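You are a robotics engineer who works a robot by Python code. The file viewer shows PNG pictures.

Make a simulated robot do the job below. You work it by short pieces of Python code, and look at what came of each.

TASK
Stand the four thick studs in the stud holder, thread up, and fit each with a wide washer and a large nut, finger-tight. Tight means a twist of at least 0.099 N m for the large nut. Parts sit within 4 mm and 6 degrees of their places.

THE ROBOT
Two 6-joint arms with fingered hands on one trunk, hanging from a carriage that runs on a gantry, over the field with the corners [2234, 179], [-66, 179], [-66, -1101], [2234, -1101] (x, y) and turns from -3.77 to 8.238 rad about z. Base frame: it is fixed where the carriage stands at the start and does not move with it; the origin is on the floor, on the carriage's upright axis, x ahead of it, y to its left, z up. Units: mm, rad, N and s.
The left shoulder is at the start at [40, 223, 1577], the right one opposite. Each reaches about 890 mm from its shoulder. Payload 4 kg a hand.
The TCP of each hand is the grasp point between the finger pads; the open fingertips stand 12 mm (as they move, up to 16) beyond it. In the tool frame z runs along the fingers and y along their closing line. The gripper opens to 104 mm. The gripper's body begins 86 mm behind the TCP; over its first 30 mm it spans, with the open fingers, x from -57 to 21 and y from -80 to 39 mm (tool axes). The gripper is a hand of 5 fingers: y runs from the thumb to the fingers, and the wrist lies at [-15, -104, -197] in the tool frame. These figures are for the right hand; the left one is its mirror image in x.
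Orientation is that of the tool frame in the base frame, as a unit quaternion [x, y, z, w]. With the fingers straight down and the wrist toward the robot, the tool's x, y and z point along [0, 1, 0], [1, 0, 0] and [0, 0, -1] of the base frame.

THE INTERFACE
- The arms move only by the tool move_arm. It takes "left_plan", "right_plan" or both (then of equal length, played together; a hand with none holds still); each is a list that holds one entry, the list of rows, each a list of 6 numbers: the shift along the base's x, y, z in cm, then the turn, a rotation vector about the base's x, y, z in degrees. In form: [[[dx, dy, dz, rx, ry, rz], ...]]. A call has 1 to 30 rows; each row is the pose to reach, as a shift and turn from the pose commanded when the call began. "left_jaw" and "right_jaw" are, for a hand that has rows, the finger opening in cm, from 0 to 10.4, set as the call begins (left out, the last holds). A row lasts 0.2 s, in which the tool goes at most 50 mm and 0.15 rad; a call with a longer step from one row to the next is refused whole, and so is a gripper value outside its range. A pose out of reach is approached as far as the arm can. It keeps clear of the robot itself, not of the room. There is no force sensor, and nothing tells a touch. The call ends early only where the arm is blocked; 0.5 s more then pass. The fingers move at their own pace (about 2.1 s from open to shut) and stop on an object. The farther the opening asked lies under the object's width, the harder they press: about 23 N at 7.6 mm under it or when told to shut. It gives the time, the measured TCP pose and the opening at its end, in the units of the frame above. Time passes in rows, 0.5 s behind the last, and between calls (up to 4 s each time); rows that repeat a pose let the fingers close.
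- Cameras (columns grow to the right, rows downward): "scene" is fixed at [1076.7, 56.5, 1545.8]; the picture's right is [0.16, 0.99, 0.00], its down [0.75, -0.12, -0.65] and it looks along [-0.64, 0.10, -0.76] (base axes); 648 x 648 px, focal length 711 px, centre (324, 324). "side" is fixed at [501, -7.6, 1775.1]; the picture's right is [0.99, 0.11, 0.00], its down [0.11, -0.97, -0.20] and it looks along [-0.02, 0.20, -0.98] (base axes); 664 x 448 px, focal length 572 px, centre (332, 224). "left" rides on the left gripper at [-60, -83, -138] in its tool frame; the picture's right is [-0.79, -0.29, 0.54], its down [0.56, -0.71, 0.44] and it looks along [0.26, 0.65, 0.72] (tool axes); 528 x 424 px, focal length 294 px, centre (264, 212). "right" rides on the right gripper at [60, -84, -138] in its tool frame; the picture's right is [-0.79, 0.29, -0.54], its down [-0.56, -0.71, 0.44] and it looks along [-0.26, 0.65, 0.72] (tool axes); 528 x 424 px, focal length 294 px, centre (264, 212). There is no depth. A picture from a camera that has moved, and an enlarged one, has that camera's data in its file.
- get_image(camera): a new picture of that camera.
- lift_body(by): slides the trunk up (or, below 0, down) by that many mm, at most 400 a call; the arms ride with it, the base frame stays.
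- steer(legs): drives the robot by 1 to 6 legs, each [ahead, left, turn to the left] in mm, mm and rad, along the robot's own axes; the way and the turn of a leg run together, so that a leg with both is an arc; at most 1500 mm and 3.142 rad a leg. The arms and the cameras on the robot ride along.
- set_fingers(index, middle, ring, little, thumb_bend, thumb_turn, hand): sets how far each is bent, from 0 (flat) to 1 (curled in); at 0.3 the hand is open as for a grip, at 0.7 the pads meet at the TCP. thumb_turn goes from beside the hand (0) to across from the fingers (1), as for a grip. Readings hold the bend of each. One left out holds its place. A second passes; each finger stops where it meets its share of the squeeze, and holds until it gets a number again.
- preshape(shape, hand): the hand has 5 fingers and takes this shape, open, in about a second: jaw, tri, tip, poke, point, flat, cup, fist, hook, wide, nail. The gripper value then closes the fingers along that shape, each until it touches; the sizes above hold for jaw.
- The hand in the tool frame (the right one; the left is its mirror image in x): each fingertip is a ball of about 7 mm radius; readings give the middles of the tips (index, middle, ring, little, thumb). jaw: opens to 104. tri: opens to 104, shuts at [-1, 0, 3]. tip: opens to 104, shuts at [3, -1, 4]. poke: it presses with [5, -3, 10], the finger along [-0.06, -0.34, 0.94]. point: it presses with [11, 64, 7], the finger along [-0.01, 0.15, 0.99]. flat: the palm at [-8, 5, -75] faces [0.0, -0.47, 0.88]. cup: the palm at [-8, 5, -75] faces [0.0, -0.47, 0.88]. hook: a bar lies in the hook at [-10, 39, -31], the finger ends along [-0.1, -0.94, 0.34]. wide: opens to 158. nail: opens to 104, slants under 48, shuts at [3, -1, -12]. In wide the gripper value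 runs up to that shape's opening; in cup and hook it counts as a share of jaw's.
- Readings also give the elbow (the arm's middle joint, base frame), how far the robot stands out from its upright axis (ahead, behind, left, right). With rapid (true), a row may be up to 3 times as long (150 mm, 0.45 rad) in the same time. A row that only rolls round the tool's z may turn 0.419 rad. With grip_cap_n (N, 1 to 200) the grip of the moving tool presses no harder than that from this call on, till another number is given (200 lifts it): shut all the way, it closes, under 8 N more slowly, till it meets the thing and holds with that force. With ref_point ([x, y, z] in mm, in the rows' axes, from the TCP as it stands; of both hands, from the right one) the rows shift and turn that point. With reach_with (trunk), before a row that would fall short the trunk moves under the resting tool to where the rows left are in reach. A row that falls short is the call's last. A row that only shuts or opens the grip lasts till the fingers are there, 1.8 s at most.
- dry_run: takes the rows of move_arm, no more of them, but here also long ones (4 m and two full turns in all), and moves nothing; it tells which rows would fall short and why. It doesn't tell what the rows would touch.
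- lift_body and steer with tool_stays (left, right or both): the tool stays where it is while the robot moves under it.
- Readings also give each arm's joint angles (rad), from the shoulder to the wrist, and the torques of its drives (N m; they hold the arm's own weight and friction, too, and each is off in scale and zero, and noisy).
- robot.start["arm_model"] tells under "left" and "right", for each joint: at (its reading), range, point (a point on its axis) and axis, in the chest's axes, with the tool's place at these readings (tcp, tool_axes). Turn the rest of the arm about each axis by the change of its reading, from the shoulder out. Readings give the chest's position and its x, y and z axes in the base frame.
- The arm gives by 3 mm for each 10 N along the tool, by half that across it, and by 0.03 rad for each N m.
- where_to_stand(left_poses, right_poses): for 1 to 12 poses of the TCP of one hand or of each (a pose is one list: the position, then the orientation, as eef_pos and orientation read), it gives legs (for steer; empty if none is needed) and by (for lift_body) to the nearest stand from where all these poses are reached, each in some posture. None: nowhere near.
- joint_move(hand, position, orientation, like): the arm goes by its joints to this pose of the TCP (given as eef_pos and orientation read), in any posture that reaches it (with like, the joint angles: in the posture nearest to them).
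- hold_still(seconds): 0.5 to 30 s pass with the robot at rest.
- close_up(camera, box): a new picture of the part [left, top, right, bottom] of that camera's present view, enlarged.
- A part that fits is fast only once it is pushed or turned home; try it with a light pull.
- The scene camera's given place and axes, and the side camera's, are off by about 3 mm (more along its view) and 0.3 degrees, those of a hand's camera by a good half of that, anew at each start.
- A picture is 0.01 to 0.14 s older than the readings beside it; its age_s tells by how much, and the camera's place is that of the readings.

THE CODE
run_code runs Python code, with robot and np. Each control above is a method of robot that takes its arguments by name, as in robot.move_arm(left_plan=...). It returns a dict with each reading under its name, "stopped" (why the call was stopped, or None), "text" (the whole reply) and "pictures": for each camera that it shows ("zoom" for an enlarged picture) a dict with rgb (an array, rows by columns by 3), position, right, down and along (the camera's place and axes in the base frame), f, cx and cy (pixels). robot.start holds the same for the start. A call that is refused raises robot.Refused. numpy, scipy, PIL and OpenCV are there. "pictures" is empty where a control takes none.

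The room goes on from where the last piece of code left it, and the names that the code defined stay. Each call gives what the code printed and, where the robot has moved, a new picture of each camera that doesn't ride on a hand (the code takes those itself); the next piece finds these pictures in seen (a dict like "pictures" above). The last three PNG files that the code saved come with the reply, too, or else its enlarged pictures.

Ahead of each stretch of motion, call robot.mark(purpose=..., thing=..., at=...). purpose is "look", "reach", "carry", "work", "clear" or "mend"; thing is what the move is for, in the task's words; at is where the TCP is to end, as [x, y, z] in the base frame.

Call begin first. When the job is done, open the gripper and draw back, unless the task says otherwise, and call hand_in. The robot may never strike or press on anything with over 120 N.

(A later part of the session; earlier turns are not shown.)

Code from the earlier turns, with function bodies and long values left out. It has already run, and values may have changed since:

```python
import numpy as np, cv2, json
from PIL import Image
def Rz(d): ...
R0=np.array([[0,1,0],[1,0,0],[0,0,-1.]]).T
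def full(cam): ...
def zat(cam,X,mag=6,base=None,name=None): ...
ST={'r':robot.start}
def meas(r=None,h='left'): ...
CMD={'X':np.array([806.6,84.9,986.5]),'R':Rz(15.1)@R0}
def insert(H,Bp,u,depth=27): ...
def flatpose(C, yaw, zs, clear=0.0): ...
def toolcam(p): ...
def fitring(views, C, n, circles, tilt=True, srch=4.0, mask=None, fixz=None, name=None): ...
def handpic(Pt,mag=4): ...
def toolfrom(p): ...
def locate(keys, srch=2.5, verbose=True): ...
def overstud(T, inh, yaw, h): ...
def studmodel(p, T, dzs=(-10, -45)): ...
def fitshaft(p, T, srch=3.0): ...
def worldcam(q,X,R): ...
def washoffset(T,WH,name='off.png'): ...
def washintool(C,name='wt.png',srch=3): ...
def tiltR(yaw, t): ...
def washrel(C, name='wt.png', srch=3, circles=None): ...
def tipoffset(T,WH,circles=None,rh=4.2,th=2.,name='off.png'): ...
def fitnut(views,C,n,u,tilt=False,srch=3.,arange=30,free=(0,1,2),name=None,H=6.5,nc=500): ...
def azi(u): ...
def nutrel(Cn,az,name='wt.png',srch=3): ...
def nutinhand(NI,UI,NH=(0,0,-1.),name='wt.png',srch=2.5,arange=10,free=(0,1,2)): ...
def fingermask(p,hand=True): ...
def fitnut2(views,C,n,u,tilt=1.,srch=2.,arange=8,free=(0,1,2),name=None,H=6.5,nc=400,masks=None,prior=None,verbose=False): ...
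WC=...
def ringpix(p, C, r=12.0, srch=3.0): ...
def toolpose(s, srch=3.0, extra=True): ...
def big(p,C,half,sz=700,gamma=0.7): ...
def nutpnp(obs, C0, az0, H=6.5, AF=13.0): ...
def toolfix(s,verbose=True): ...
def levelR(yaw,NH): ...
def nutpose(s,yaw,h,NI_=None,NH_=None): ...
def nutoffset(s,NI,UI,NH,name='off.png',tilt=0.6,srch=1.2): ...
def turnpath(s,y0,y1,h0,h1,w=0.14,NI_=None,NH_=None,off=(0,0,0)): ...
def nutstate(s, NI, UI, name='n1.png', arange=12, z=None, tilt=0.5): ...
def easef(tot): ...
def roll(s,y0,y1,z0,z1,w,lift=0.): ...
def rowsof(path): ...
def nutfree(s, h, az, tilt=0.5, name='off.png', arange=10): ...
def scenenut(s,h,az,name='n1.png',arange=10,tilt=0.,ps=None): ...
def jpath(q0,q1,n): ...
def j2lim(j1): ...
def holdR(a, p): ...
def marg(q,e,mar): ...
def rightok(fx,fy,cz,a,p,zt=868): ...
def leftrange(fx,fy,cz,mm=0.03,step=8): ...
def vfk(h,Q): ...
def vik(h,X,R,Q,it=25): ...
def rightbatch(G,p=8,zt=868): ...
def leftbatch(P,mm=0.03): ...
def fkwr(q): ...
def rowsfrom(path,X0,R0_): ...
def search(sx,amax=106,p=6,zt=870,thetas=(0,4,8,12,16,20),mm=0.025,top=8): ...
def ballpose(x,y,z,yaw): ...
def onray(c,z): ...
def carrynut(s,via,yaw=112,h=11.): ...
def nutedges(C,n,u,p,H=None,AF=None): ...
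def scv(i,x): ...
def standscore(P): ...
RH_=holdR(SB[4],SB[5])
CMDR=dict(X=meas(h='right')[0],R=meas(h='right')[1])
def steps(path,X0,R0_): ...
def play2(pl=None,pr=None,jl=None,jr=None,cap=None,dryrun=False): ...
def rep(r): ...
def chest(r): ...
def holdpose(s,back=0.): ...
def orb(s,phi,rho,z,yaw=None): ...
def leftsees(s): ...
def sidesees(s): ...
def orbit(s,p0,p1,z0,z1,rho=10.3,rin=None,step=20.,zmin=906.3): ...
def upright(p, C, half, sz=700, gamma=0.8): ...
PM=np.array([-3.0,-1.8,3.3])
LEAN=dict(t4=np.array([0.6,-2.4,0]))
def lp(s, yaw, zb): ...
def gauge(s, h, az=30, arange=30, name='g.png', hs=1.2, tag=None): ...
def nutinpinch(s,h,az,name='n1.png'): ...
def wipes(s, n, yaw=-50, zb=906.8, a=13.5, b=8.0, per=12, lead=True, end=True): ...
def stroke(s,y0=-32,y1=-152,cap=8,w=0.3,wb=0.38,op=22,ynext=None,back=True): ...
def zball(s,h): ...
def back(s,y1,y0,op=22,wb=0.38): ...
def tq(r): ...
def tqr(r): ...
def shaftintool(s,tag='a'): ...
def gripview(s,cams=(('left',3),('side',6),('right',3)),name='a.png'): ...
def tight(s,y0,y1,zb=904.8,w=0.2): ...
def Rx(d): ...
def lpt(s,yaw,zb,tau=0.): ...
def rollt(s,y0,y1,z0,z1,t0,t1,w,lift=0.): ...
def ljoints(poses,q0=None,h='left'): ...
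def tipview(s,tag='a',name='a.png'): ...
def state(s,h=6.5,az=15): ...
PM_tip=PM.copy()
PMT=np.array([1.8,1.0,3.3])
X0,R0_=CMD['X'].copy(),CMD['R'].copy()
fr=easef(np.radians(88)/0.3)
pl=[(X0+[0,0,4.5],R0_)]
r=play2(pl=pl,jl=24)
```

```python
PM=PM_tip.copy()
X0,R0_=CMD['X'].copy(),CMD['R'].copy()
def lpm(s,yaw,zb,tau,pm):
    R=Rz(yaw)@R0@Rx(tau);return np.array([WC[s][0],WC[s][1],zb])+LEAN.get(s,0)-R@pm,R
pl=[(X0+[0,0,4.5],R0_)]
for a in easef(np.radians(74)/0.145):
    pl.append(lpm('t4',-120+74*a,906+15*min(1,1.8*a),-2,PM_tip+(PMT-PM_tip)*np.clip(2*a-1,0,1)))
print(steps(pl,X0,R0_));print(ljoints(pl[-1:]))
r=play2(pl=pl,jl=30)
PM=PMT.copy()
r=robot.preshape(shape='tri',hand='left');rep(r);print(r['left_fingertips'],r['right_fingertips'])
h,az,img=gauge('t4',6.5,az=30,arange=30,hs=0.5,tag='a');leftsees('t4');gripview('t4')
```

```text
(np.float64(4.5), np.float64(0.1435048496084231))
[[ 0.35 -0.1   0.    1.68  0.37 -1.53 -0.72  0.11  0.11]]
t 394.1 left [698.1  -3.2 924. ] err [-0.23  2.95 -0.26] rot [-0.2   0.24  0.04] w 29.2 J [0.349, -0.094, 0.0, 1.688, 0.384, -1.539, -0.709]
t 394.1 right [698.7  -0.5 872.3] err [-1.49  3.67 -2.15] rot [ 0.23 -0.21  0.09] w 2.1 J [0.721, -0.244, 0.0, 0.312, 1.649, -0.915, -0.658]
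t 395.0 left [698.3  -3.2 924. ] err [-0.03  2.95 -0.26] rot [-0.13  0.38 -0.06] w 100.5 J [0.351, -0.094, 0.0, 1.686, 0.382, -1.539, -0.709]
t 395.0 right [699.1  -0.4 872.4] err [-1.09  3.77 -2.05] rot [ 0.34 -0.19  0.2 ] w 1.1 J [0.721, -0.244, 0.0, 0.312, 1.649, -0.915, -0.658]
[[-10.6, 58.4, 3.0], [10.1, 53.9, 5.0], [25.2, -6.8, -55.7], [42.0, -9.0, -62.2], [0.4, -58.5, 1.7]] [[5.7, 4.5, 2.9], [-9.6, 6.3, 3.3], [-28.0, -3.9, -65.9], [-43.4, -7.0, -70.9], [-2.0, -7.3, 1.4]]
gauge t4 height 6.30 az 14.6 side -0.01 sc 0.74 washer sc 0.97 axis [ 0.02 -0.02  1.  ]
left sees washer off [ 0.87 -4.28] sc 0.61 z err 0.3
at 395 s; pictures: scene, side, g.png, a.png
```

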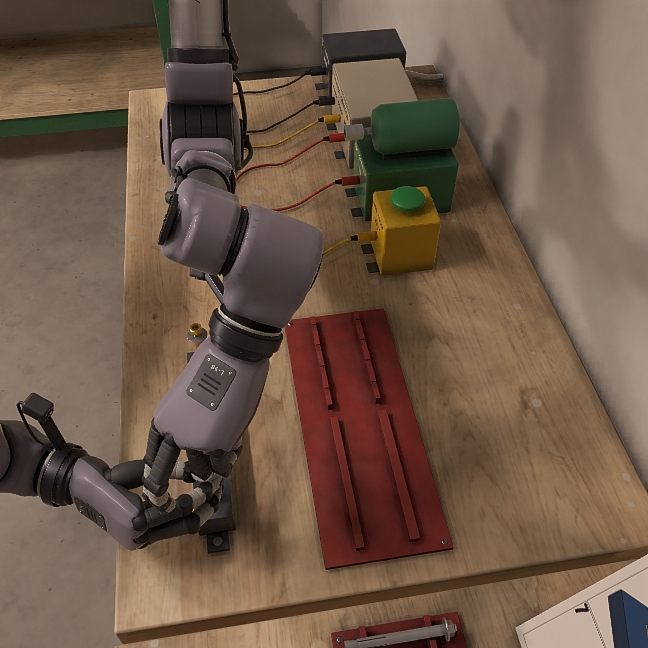

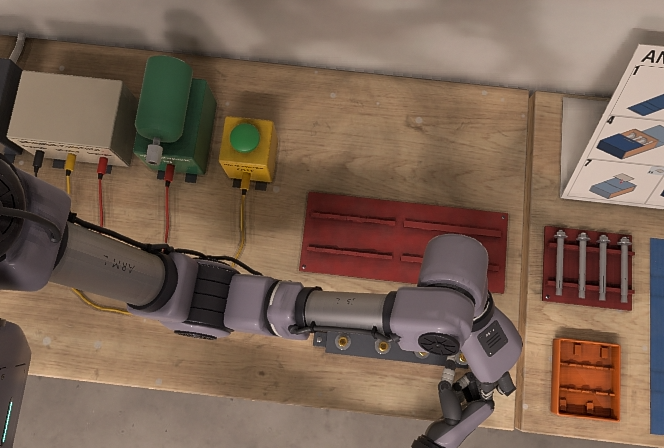

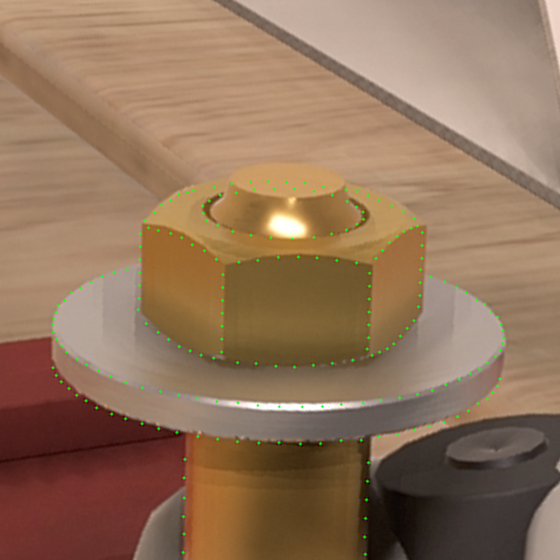

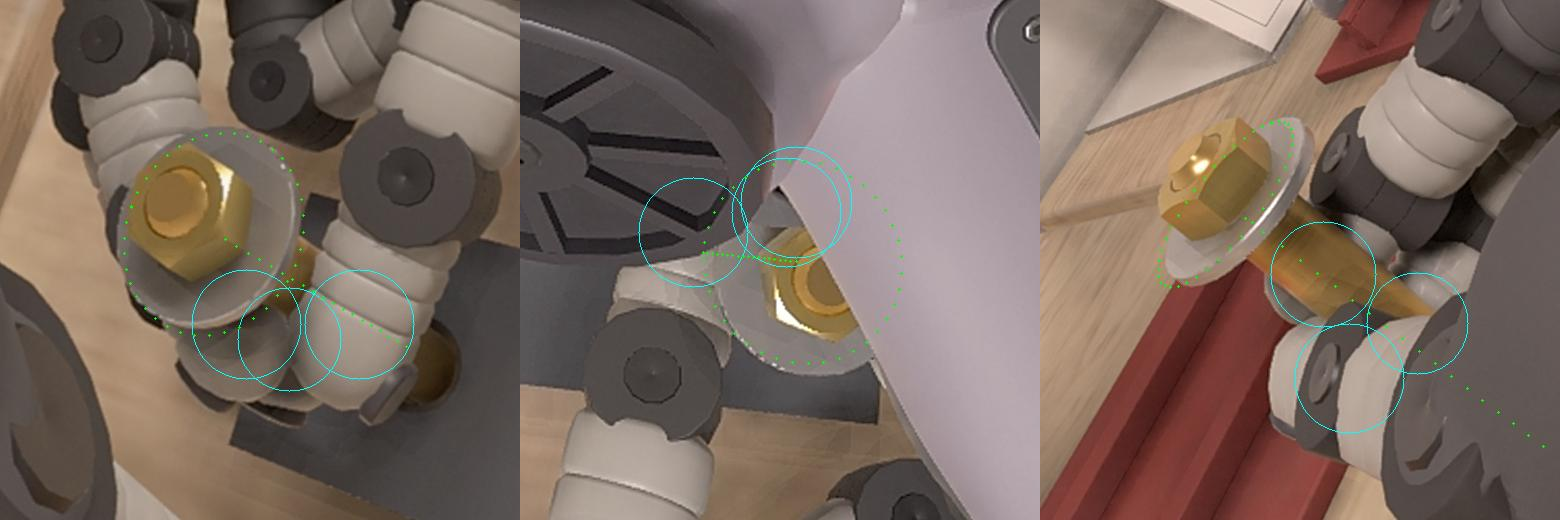

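```python
LEAN['t4']=np.array([0.7,-3.0,0.])
zs=[921,921,921,920.5,919,916,912,908.5,906.2,905.2]
pl=[lpt('t4',-46,z,-2) for z in zs]
XR0=CMDR['X'].copy();dirb=-RH_[:,2]*[1,1,0]
pr=[(XR0+dirb*4.2*min(1,(i+1)/6),RH_) for i in range(len(pl))]
r=play2(pl=pl,pr=pr,jl=21)
state('t4');leftsees('t4');t=nutinpinch('t4',6.5,14.6)
```

```text
t 399.5 left [698.   -6.  908.1] err [-0.03  0.55 -0.36] rot [-0.13  0.38 -0.06] w 20.9 J [0.34, -0.101, 0.0, 1.648, 0.377, -1.494, -0.728]
t 399.5 right [697.3  -1.1 872.8] err [-3.8   7.13 -1.65] rot [ 0.41 -0.23  0.37] w 1.1 J [0.744, -0.241, 0.0, 0.264, 1.676, -0.922, -0.689]
torques [15.03 -1.25  0.62  6.57 -0.27  0.5   0.12] [18.96  2.97  0.43  7.34  0.65  0.49 -0.01] tips [[-7.1, 16.5, 3.3], [0.7, -18.1, 3.7]] [[5.7, 4.5, 2.9], [-10.8, 7.3, 3.8], [-2.0, -7.3, 1.4]]
left sees washer off [-0.49 -2.62] sc 0.47 z err -0.3
nut top in tool [0.81 0.28 4.29] az 17.7 sc 0.48 tips [[-7.1, 16.5, 3.3], [0.7, -18.1, 3.7]]
at 400 s; pictures: scene, side, a.png, n1.png
```

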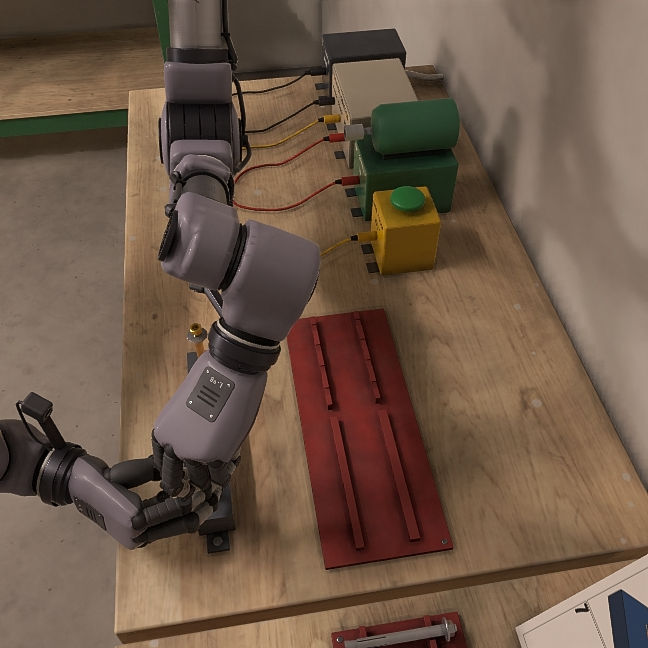

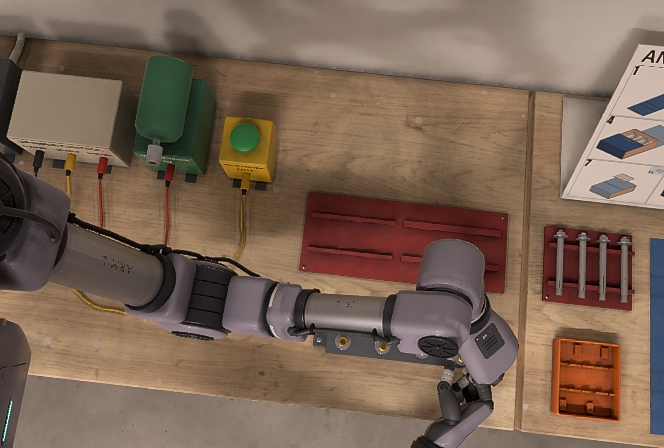

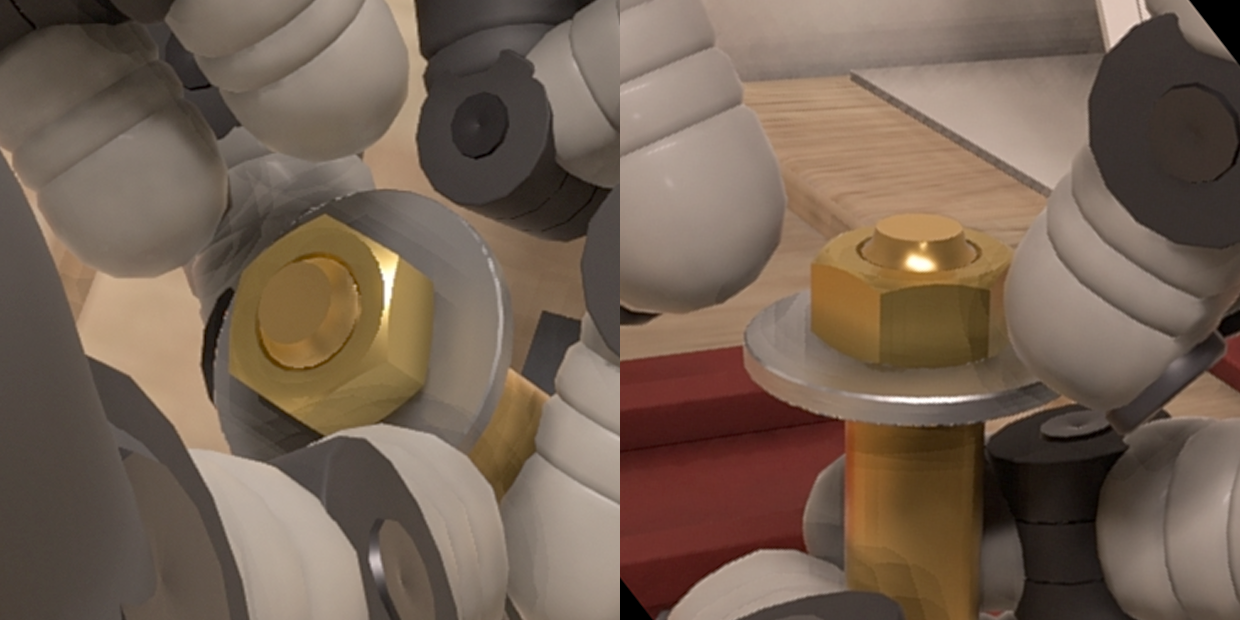

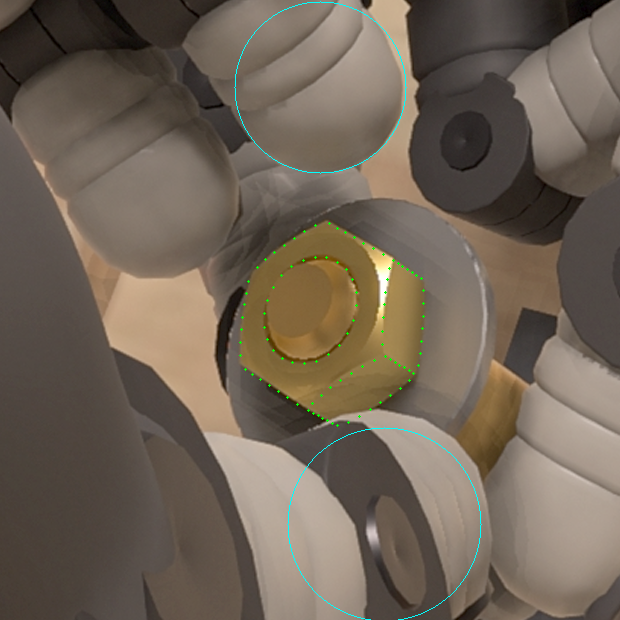

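```python
pl=[lpt('t4',-46,905.2,-2),lpt('t4',-46,901.5,-2)]+rollt('t4',-46,-91,901.2,901.2,-2,-2,0.14)
r=play2(pl=pl,jl=0,cap=200)
state('t4');t=nutinpinch('t4',6.5,30);print(r['left_fingertips'][1])
```

```text
t 402.1 left [699.   -3.8 911.1] err [0.68 1.15 6.64] rot [-0.06  0.1   0.08] w 1.6 J [0.59, -0.012, 0.0, 1.304, 0.7, -1.829, -1.374]
t 402.1 right [698.4   1.  872.6] err [-2.7   9.23 -1.85] rot [ 0.46 -0.18  0.19] w 1.1 J [0.742, -0.241, 0.0, 0.265, 1.676, -0.92, -0.689]
torques [11.71  0.8   0.69  2.87 -0.58  0.51 -0.27] [19.59  3.98  0.45  6.99  0.83  0.18  0.05] tips [[-7.0, 5.9, 2.2], [-2.4, -2.8, 1.5]] [[5.7, 4.5, 2.9], [-9.4, 5.6, 4.0], [-2.0, -7.3, 1.4]]
nut top in tool [-0.85  0.19  8.2 ] az 7.1 sc 0.29 tips [[-7.0, 5.9, 2.2], [-2.4, -2.8, 1.5]]
[10.1, -1.5, -1.8]
at 402 s; pictures: scene, side, a.png, n1.png
```

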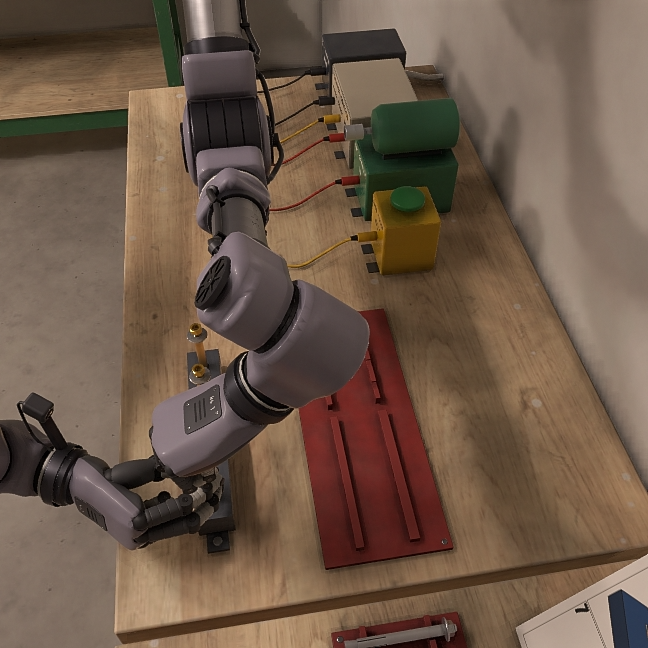

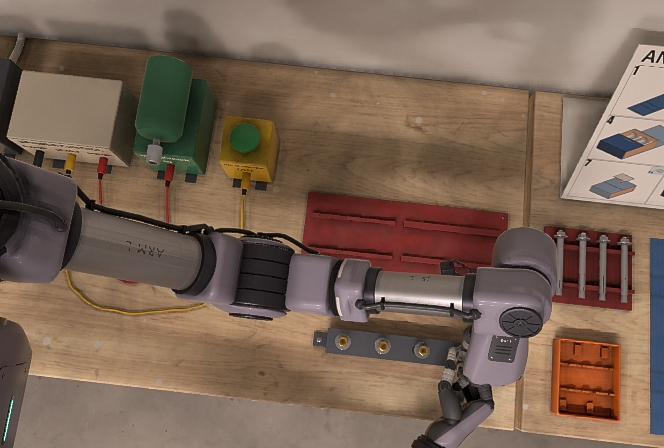

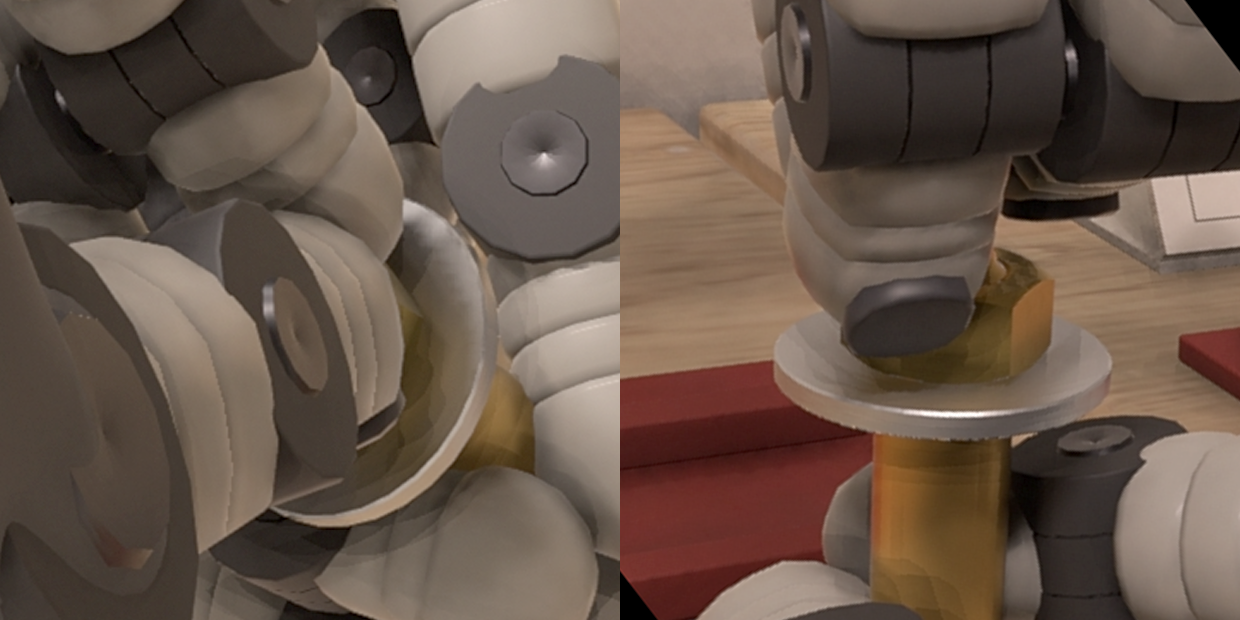

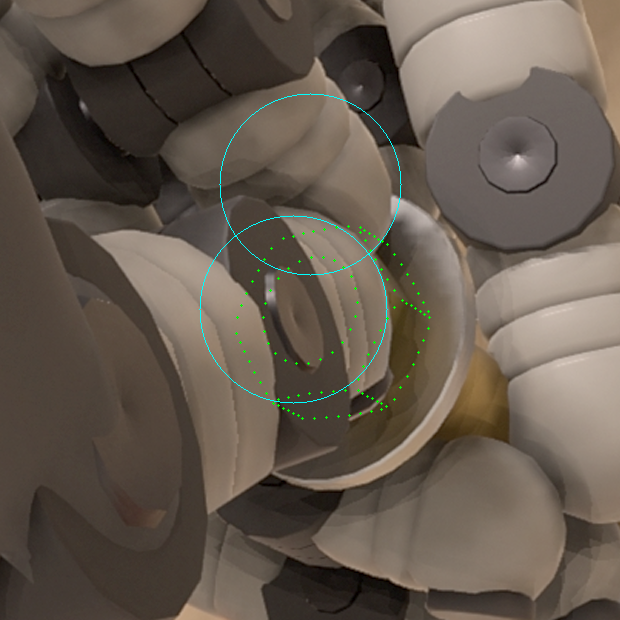

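```python
pl=[lpt('t4',-91,906.5,-2)]+rollt('t4',-91,-46,906.5,905.2,-2,-3,0.145)
r=play2(pl=pl,jl=21)
h,az,img=gauge('t4',6.4,az=15,arange=30,hs=0.4,tag='b')
r=play2(pl=[lpt('t4',-46,905.2,-3),lpt('t4',-46,902,-3),lpt('t4',-46,899.3,-3)],jl=0,cap=5)
state('t4');print(r['left_fingertips'][1])
```

```text
t 404.2 left [698.1  -5.  909.2] err [0.11 1.51 0.76] rot [ 0.04 -0.01  0.05] w 19.5 J [0.328, -0.098, 0.0, 1.663, 0.389, -1.478, -0.731]
t 404.2 right [696.9  -0.5 872.9] err [-4.2   7.73 -1.55] rot [ 0.34 -0.19  0.2 ] w 1.7 J [0.744, -0.241, 0.0, 0.267, 1.674, -0.922, -0.689]
gauge t4 height 6.30 az 15.4 side 0.32 sc 0.67 washer sc 0.82 axis [ 0.   -0.04  1.  ]
t 405.8 left [699.2  -6.6 908.6] err [ 1.21 -0.09  6.06] rot [ 0.06 -0.37 -0.05] w 5.2 J [0.326, -0.096, 0.0, 1.662, 0.391, -1.475, -0.735]
t 405.8 right [697.2  -0.1 873. ] err [-3.9   8.13 -1.45] rot [ 0.34 -0.19  0.2 ] w 1.9 J [0.742, -0.241, 0.0, 0.269, 1.674, -0.922, -0.688]
torques [ 9.75  0.16  0.66  3.33 -0.82  0.24 -0.12] [19.4   3.5   0.7   6.77  0.79  0.07  0.07] tips [[-5.7, 10.2, 4.9], [0.4, -10.9, 2.6]] [[5.7, 4.5, 2.9], [-9.8, 5.3, 2.6], [-1.2, -7.4, 1.1]]
[9.9, 9.6, 2.7]
at 406 s; pictures: scene, side, g.png, a.png
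```

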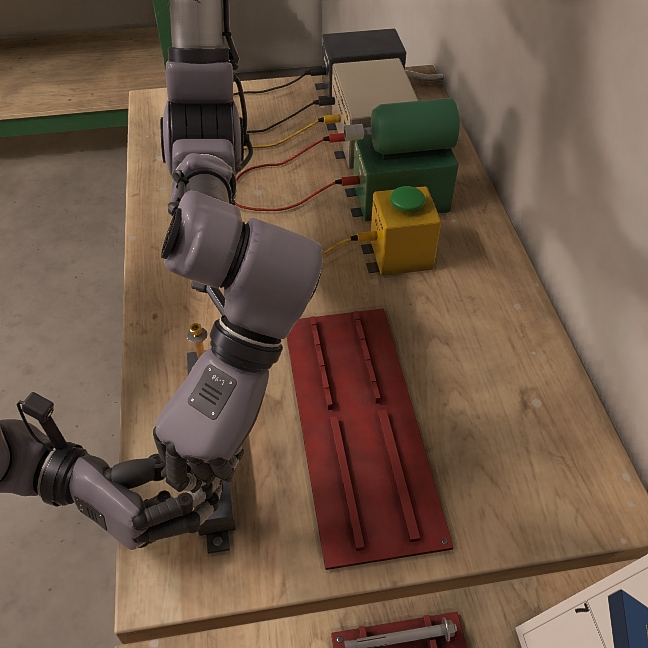

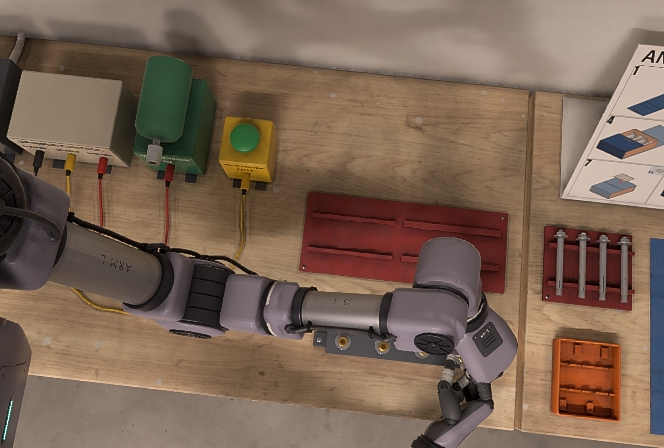

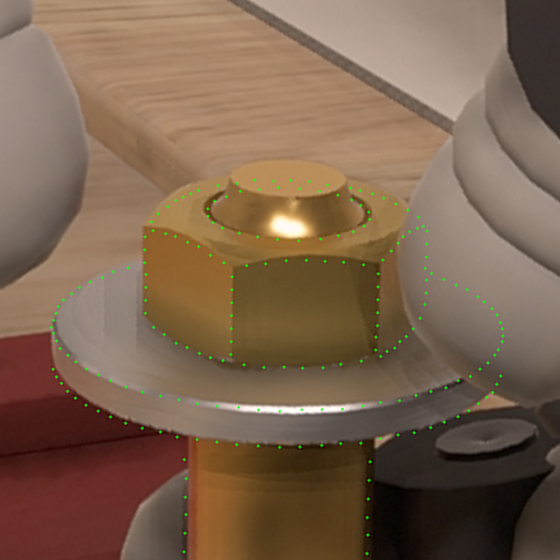

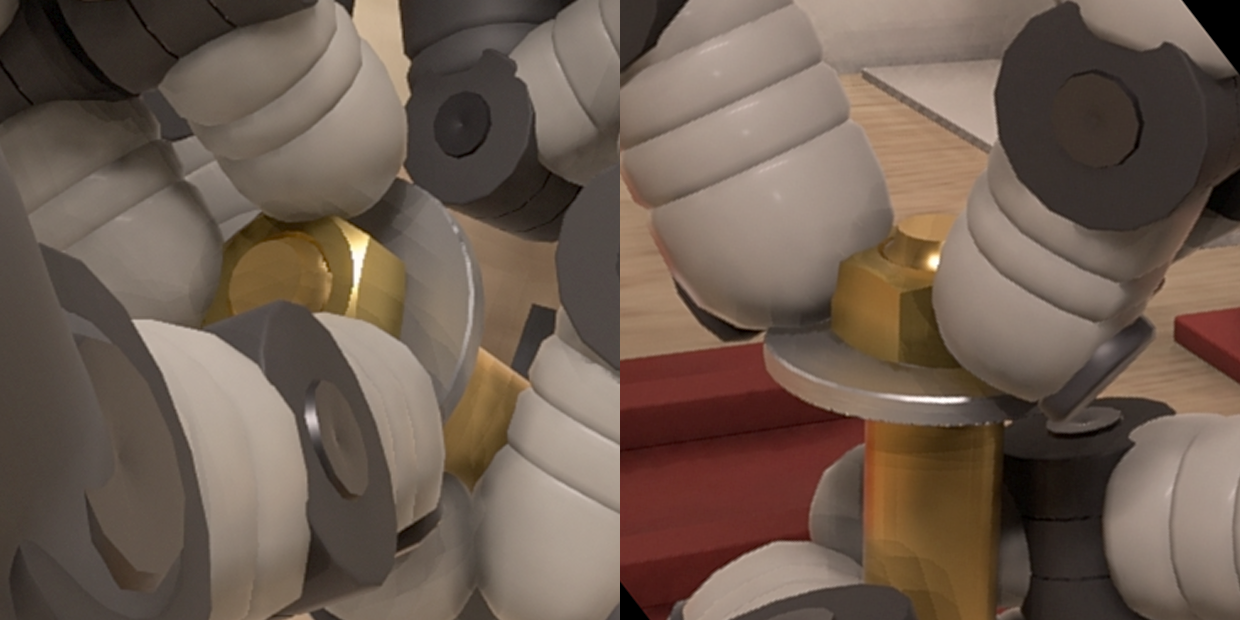

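```python
r=play2(pl=rollt('t4',-46,-86,899.3,899.3,-3,-3,0.12),jl=0,cap=16)
state('t4');t=nutinpinch('t4',6.4,45);print(r['left_fingertips'][1])
```

```text
t 407.5 left [702.6  -3.4 907.9] err [4.38 1.66 5.36] rot [ 0.02 -0.11  0.59] w 2.7 J [0.553, -0.002, 0.0, 1.349, 0.712, -1.773, -1.3]
t 407.5 right [698.8   1.3 872.9] err [-2.3   9.53 -1.55] rot [ 0.45 -0.17  0.32] w 1.9 J [0.742, -0.241, 0.0, 0.267, 1.676, -0.92, -0.689]
torques [11.59  0.82  0.89  3.25 -0.37  0.14 -0.18] [19.37  3.58  0.63  7.85  0.99 -0.02  0.13] tips [[-7.5, 13.4, 4.5], [-2.6, -7.8, 2.9]] [[5.7, 4.5, 2.9], [-9.2, 5.4, 2.9], [-1.2, -7.4, 1.1]]
nut top in tool [-0.71  1.86  4.53] az 6.2 sc 0.27 tips [[-7.5, 13.4, 4.5], [-2.6, -7.8, 2.9]]
[9.9, 3.0, 2.6]
at 408 s; pictures: scene, side, a.png, n1.png
```

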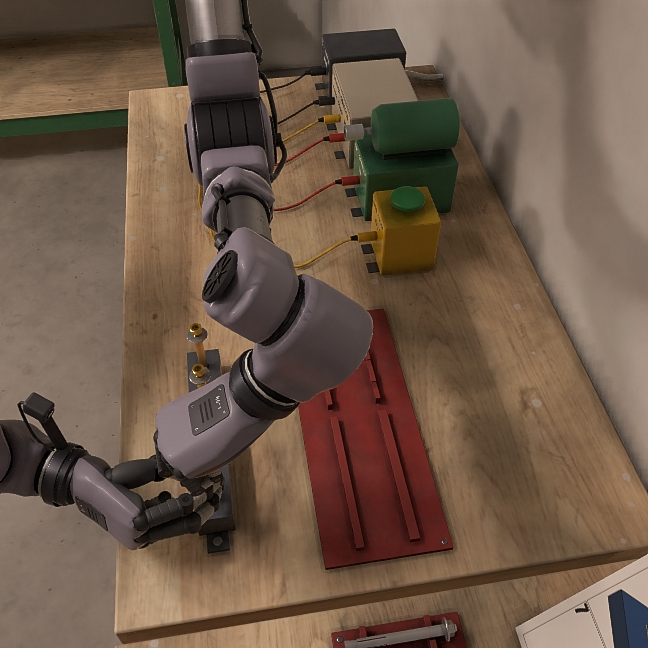

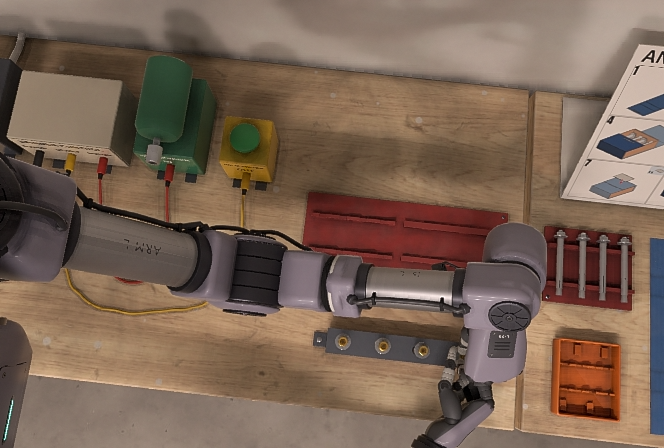

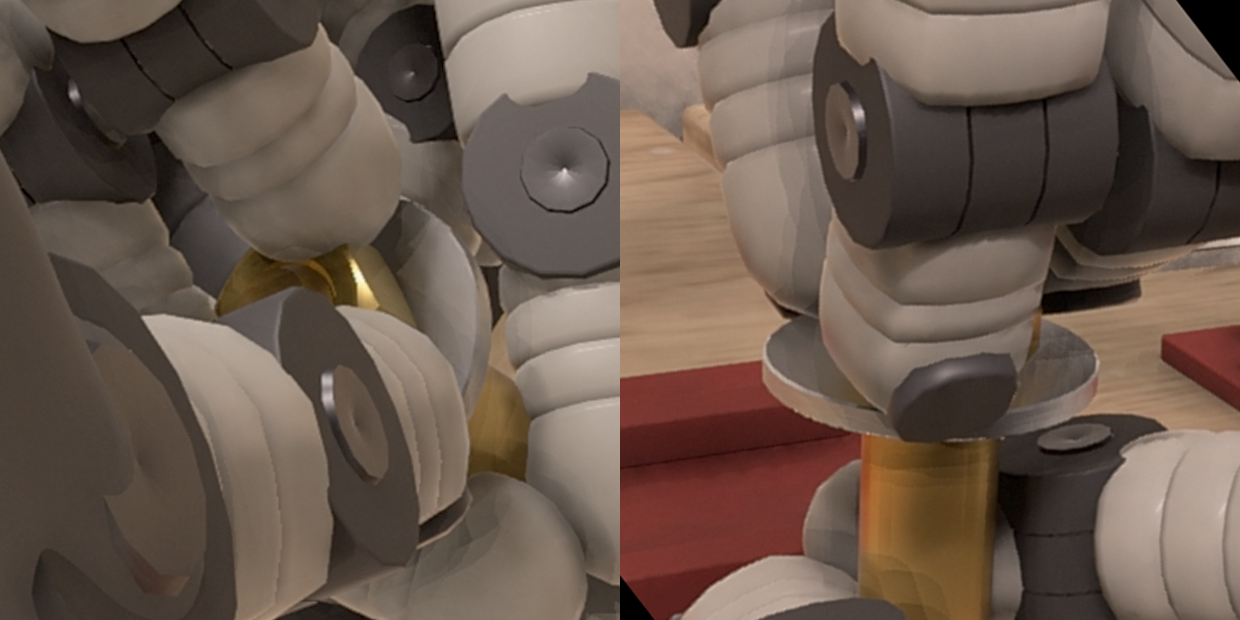

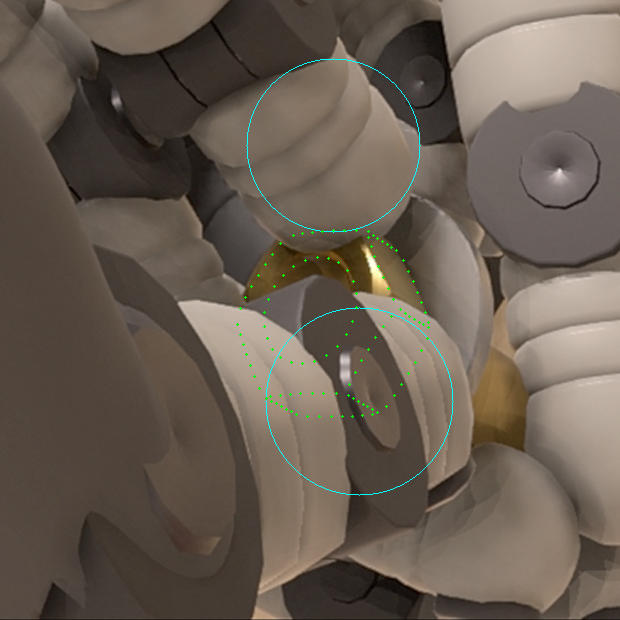

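```python
X0,R0_=CMD['X'].copy(),CMD['R'].copy()
pl=[(X0+[0,0,6.5],R0_)]
for a in easef(np.radians(55)/0.145):
    pl.append(lpm('t4',-86+55*a,906+15*min(1,1.6*a),-3,PMT+(PM_tip-PMT)*np.clip(2*a-1,0,1)))
print(steps(pl,X0,R0_));print(ljoints(pl[-1:]))
r=play2(pl=pl,jl=30)
PM=PM_tip.copy()
r=robot.preshape(shape='tip',hand='left');rep(r);print(r['left_fingertips'],r['right_fingertips'])
h,az,img=gauge('t4',6.4,az=30,arange=30,hs=0.5,tag='c');leftsees('t4')
```

```text
(np.float64(6.5), np.float64(0.13713301265669747))
[[ 0.3  -0.17  0.    1.72  0.18 -1.41 -0.52  0.04  0.04]]
t 409.7 left [703.1  -3.3 925.7] err [0.06 1.07 1.31] rot [-0.28  0.22 -0.03] w 30.5 J [0.3, -0.166, 0.0, 1.724, 0.19, -1.422, -0.513]
t 409.7 right [697.4   1.2 873.6] err [-3.7   9.43 -0.85] rot [ 0.41 -0.23  0.37] w 1.7 J [0.742, -0.241, 0.0, 0.267, 1.676, -0.922, -0.689]
t 410.6 left [703.4  -2.9 925.9] err [0.36 1.47 1.51] rot [-0.04  0.24  0.33] w 103.4 J [0.302, -0.168, 0.0, 1.724, 0.182, -1.422, -0.51]
t 410.6 right [697.4   1.2 873.6] err [-3.7   9.43 -0.85] rot [ 0.41 -0.23  0.37] w 2.0 J [0.742, -0.241, 0.0, 0.267, 1.676, -0.922, -0.689]
[[-11.1, 57.3, 2.7], [10.4, -3.0, -45.3], [25.6, -6.6, -55.2], [42.0, -9.6, -61.7], [0.2, -59.2, 1.9]] [[5.7, 4.5, 2.9], [-9.2, 5.4, 2.9], [-28.0, -3.9, -65.9], [-43.4, -7.0, -70.9], [-0.8, -6.9, 1.5]]
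gauge t4 height 6.24 az 15.5 side 0.09 sc 0.74 washer sc 0.97 axis [-0.   -0.03  1.  ]
left sees washer off [ 0.13 -4.6 ] sc 0.67 z err 0.9
at 411 s; pictures: scene, side, g.png
```

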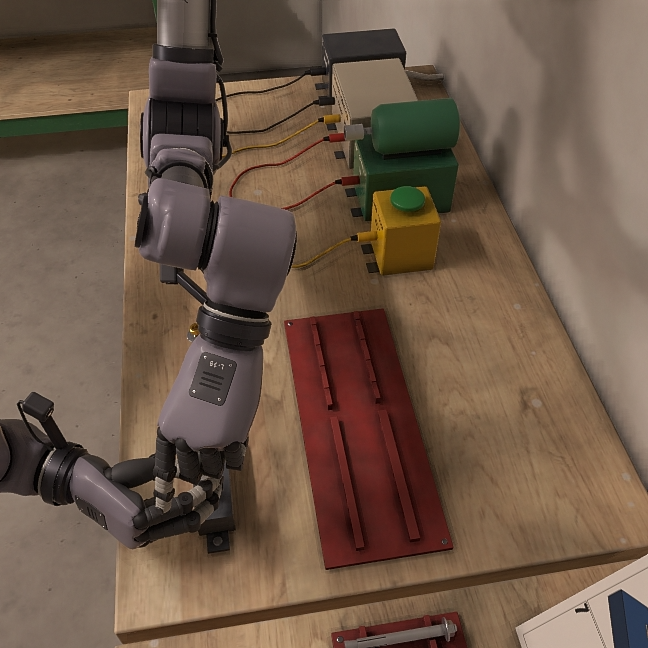

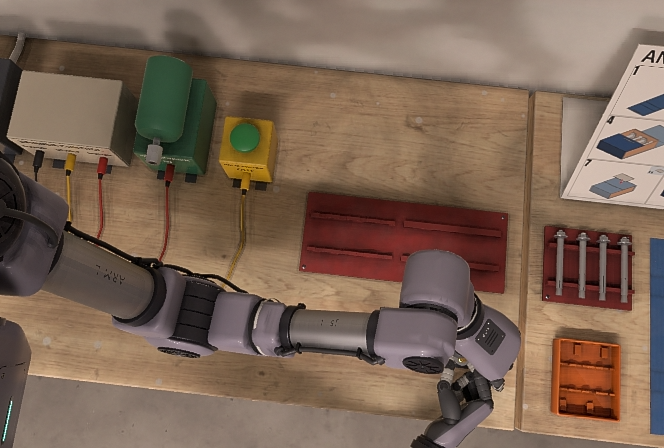

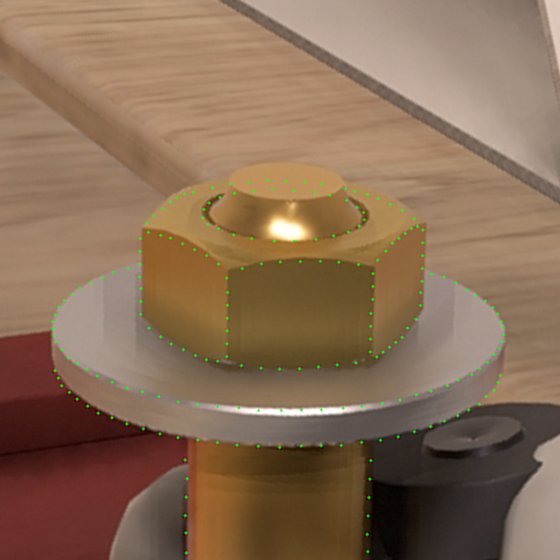

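```python
LEAN['t4']=np.array([0.3,-3.4,0.])
zs=[921,921,921,920.5,919,916,912,908.5,906.2,905.2]
r=play2(pl=[lpt('t4',-31,z,-3) for z in zs],jl=21)
r=play2(pl=[lpt('t4',-31,905.2,-3),lpt('t4',-31,902,-3),lpt('t4',-31,899.0,-3)],jl=0,cap=5)
print('torques',tq(r),np.array(r['left_fingertips'])[[0,4]].tolist());t=nutinpinch('t4',6.4,15.5,name='n0.png')
r=play2(pl=[lpt('t4',-31,899.0,-3)]+rollt('t4',-31,-66,899.0,899.0,-3,-3,0.12),jl=0,cap=200)
state('t4');t=nutinpinch('t4',6.4,5)
```

```text
t 414.7 left [702.3  -1.5 909.1] err [-0.34  3.27  0.51] rot [-0.04  0.24  0.33] w 20.1 J [0.286, -0.162, 0.0, 1.693, 0.19, -1.377, -0.52]
t 414.7 right [697.4   1.3 873.6] err [-3.7   9.53 -0.85] rot [ 0.39 -0.13  0.25] w 2.0 J [0.742, -0.241, 0.0, 0.267, 1.676, -0.922, -0.689]
t 416.3 left [704.6  -0.  909.5] err [1.96 4.77 7.11] rot [0.02 0.14 0.39] w 8.5 J [0.288, -0.161, 0.0, 1.688, 0.192, -1.37, -0.52]
t 416.3 right [697.9   1.5 873.6] err [-3.2   9.73 -0.85] rot [ 0.45 -0.19  0.09] w 2.0 J [0.74, -0.241, 0.0, 0.269, 1.674, -0.92, -0.688]
torques [ 9.67 -1.    0.52  3.34 -0.78  0.33 -0.06] [[-5.8, 10.1, 4.0], [1.5, -12.1, 2.7]]
nut top in tool [-5.52 -1.24  4.95] az 15.1 sc 0.40 tips [[-5.8, 10.1, 4.0], [1.5, -12.1, 2.7]]
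t 418.4 left [709.1 -11.  905.6] err [ 6.   -4.24  3.21] rot [-0.77 -0.45  0.38] w 1.6 J [0.447, -0.03, 0.0, 1.496, 0.611, -1.593, -1.016]
t 418.4 right [695.6   2.4 872.1] err [-5.5  10.63 -2.35] rot [ 0.57 -0.17  0.21] w 2.5 J [0.742, -0.244, 0.0, 0.262, 1.679, -0.92, -0.695]
torques [11.11  6.32  0.57  4.64 -1.71 -1.7   0.12] [21.47  8.95  0.55  8.36  0.84  1.76  0.12] tips [[-6.1, 2.5, 2.3], [2.6, 8.8, -3.8]] [[6.3, 4.1, 1.8], [-9.2, 5.4, 2.9], [-0.4, -6.8, 2.0]]
nut top in tool [-8.56 -9.48  1.43] az 14.7 sc 0.58 tips [[-6.1, 2.5, 2.3], [2.6, 8.8, -3.8]]
at 418 s; pictures: scene, side, n0.png, a.png, n1.png
```

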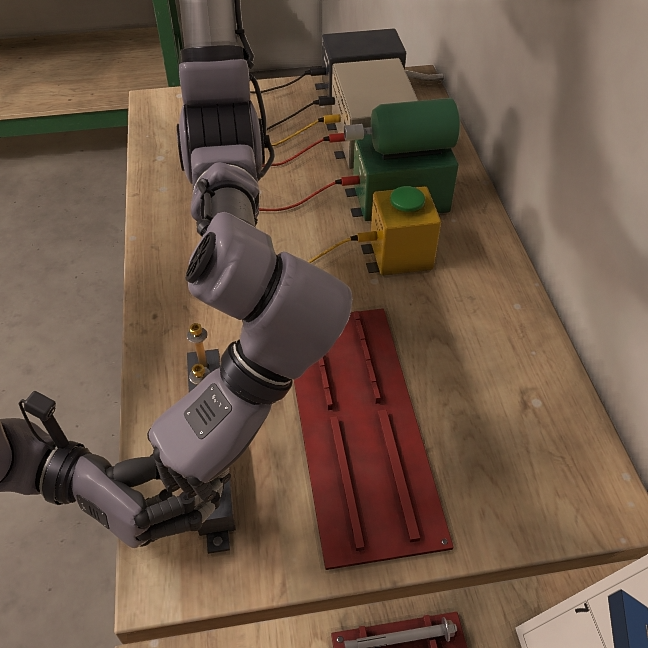

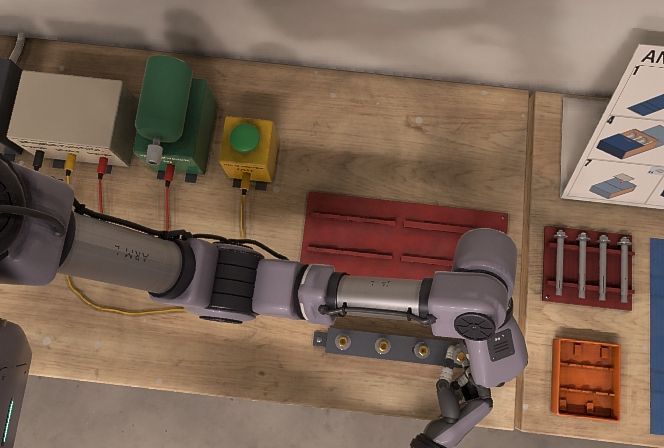

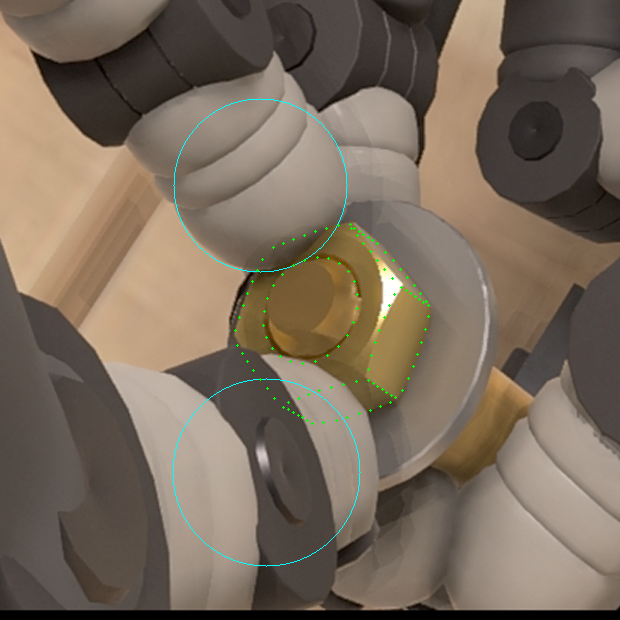

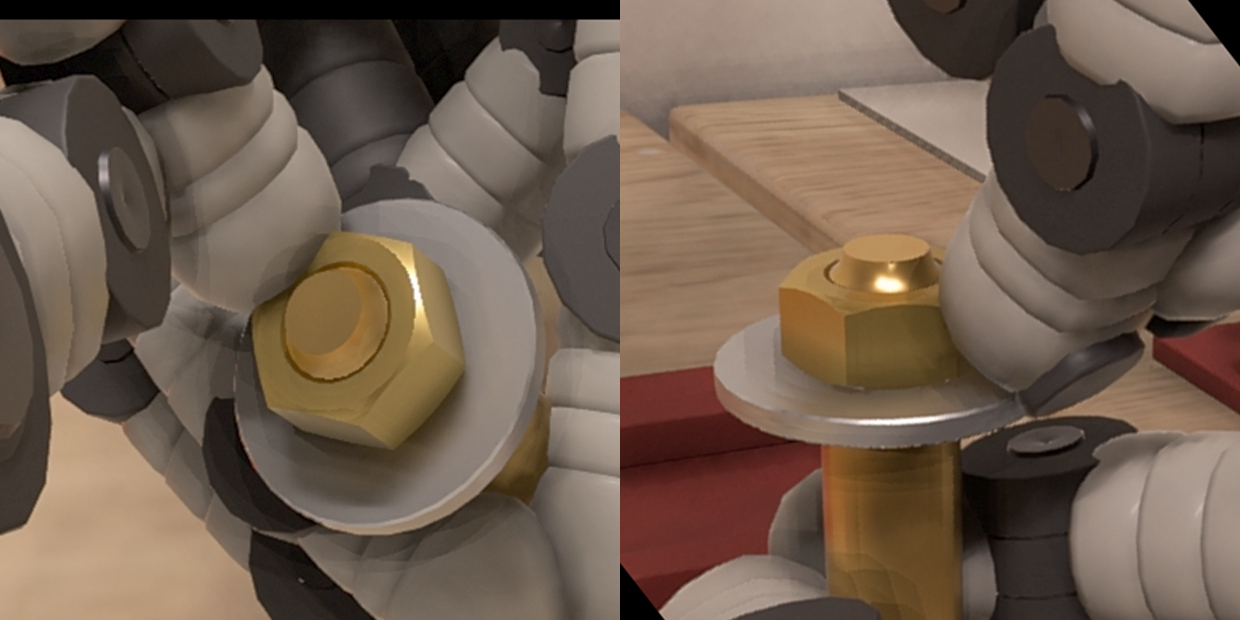

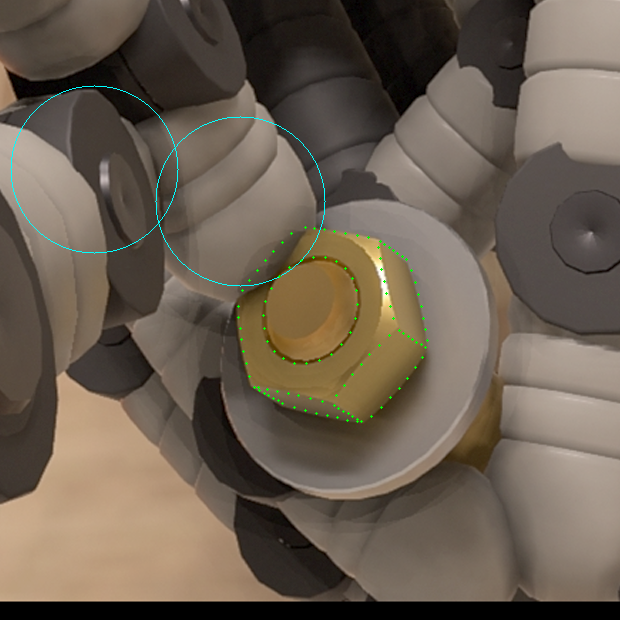

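```python
Xm,Rm=meas();XRm,_=meas(None,'right');R_=CMD['R'].copy()
Xup=lpt('t4',-66,930,-3)[0]
robot.mark(purpose='clear',thing='large nut',at=[float(v) for v in Xup])
pl=[(Xm+[0,0,2.5],R_),(Xm+[0,0,9],R_),(Xm*[.6,.6,0]+Xup*[.4,.4,0]+[0,0,Xm[2]+19],R_),(Xup,R_)]
XR0=CMDR['X'].copy();XR1=XR0+RH_[:,2]*[1,1,0]*7.5
pr=[(XR0+(XR1-XR0)*a,RH_) for a in(0.3,0.65,1,1)]
r=play2(pl=pl,pr=pr)
XR2=holdpose('t4',52)[0]
robot.mark(purpose='clear',thing='thick stud',at=[float(v) for v in XR2])
fr=[0,0,0.08,0.3,0.6,0.87,1]
pr=[(XR1+(XR2-XR1)*a,RH_) for a in fr]
pl=[lpt('t4',-66+a*30,930,-3*(1-a)) for a in np.linspace(0,1,8)[1:]]
print(steps(pl,CMD['X'],CMD['R']),ljoints(pl[-1:]))
r=play2(pl=pl,pr=pr,jl=23,jr=32)
LEAN['t4']=np.zeros(3)
h,az,img=gauge('t4',6.4,az=30,arange=30,hs=0.5,tag='d');leftsees('t4');sidesees('t3')
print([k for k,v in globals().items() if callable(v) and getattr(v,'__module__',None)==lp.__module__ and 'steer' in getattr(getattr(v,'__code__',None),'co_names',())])
print(r['robot x, y, heading'],chest(r))
```

```text
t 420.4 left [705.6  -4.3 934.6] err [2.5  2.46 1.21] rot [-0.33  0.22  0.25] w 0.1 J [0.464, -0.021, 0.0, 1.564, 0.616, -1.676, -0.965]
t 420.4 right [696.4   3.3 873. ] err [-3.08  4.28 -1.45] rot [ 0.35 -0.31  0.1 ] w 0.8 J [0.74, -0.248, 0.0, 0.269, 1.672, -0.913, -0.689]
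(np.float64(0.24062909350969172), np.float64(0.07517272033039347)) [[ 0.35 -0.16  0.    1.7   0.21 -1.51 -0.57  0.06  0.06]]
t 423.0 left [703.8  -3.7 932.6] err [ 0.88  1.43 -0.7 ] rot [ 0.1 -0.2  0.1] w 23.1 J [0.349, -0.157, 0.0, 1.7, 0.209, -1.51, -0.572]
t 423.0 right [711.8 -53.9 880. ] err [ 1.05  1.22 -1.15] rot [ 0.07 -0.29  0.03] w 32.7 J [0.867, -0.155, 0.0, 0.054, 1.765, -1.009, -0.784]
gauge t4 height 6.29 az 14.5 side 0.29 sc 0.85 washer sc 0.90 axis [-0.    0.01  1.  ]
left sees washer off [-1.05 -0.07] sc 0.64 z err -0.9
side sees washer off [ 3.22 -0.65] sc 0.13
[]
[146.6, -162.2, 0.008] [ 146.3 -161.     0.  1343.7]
at 423 s; pictures: scene, side, g.png
```

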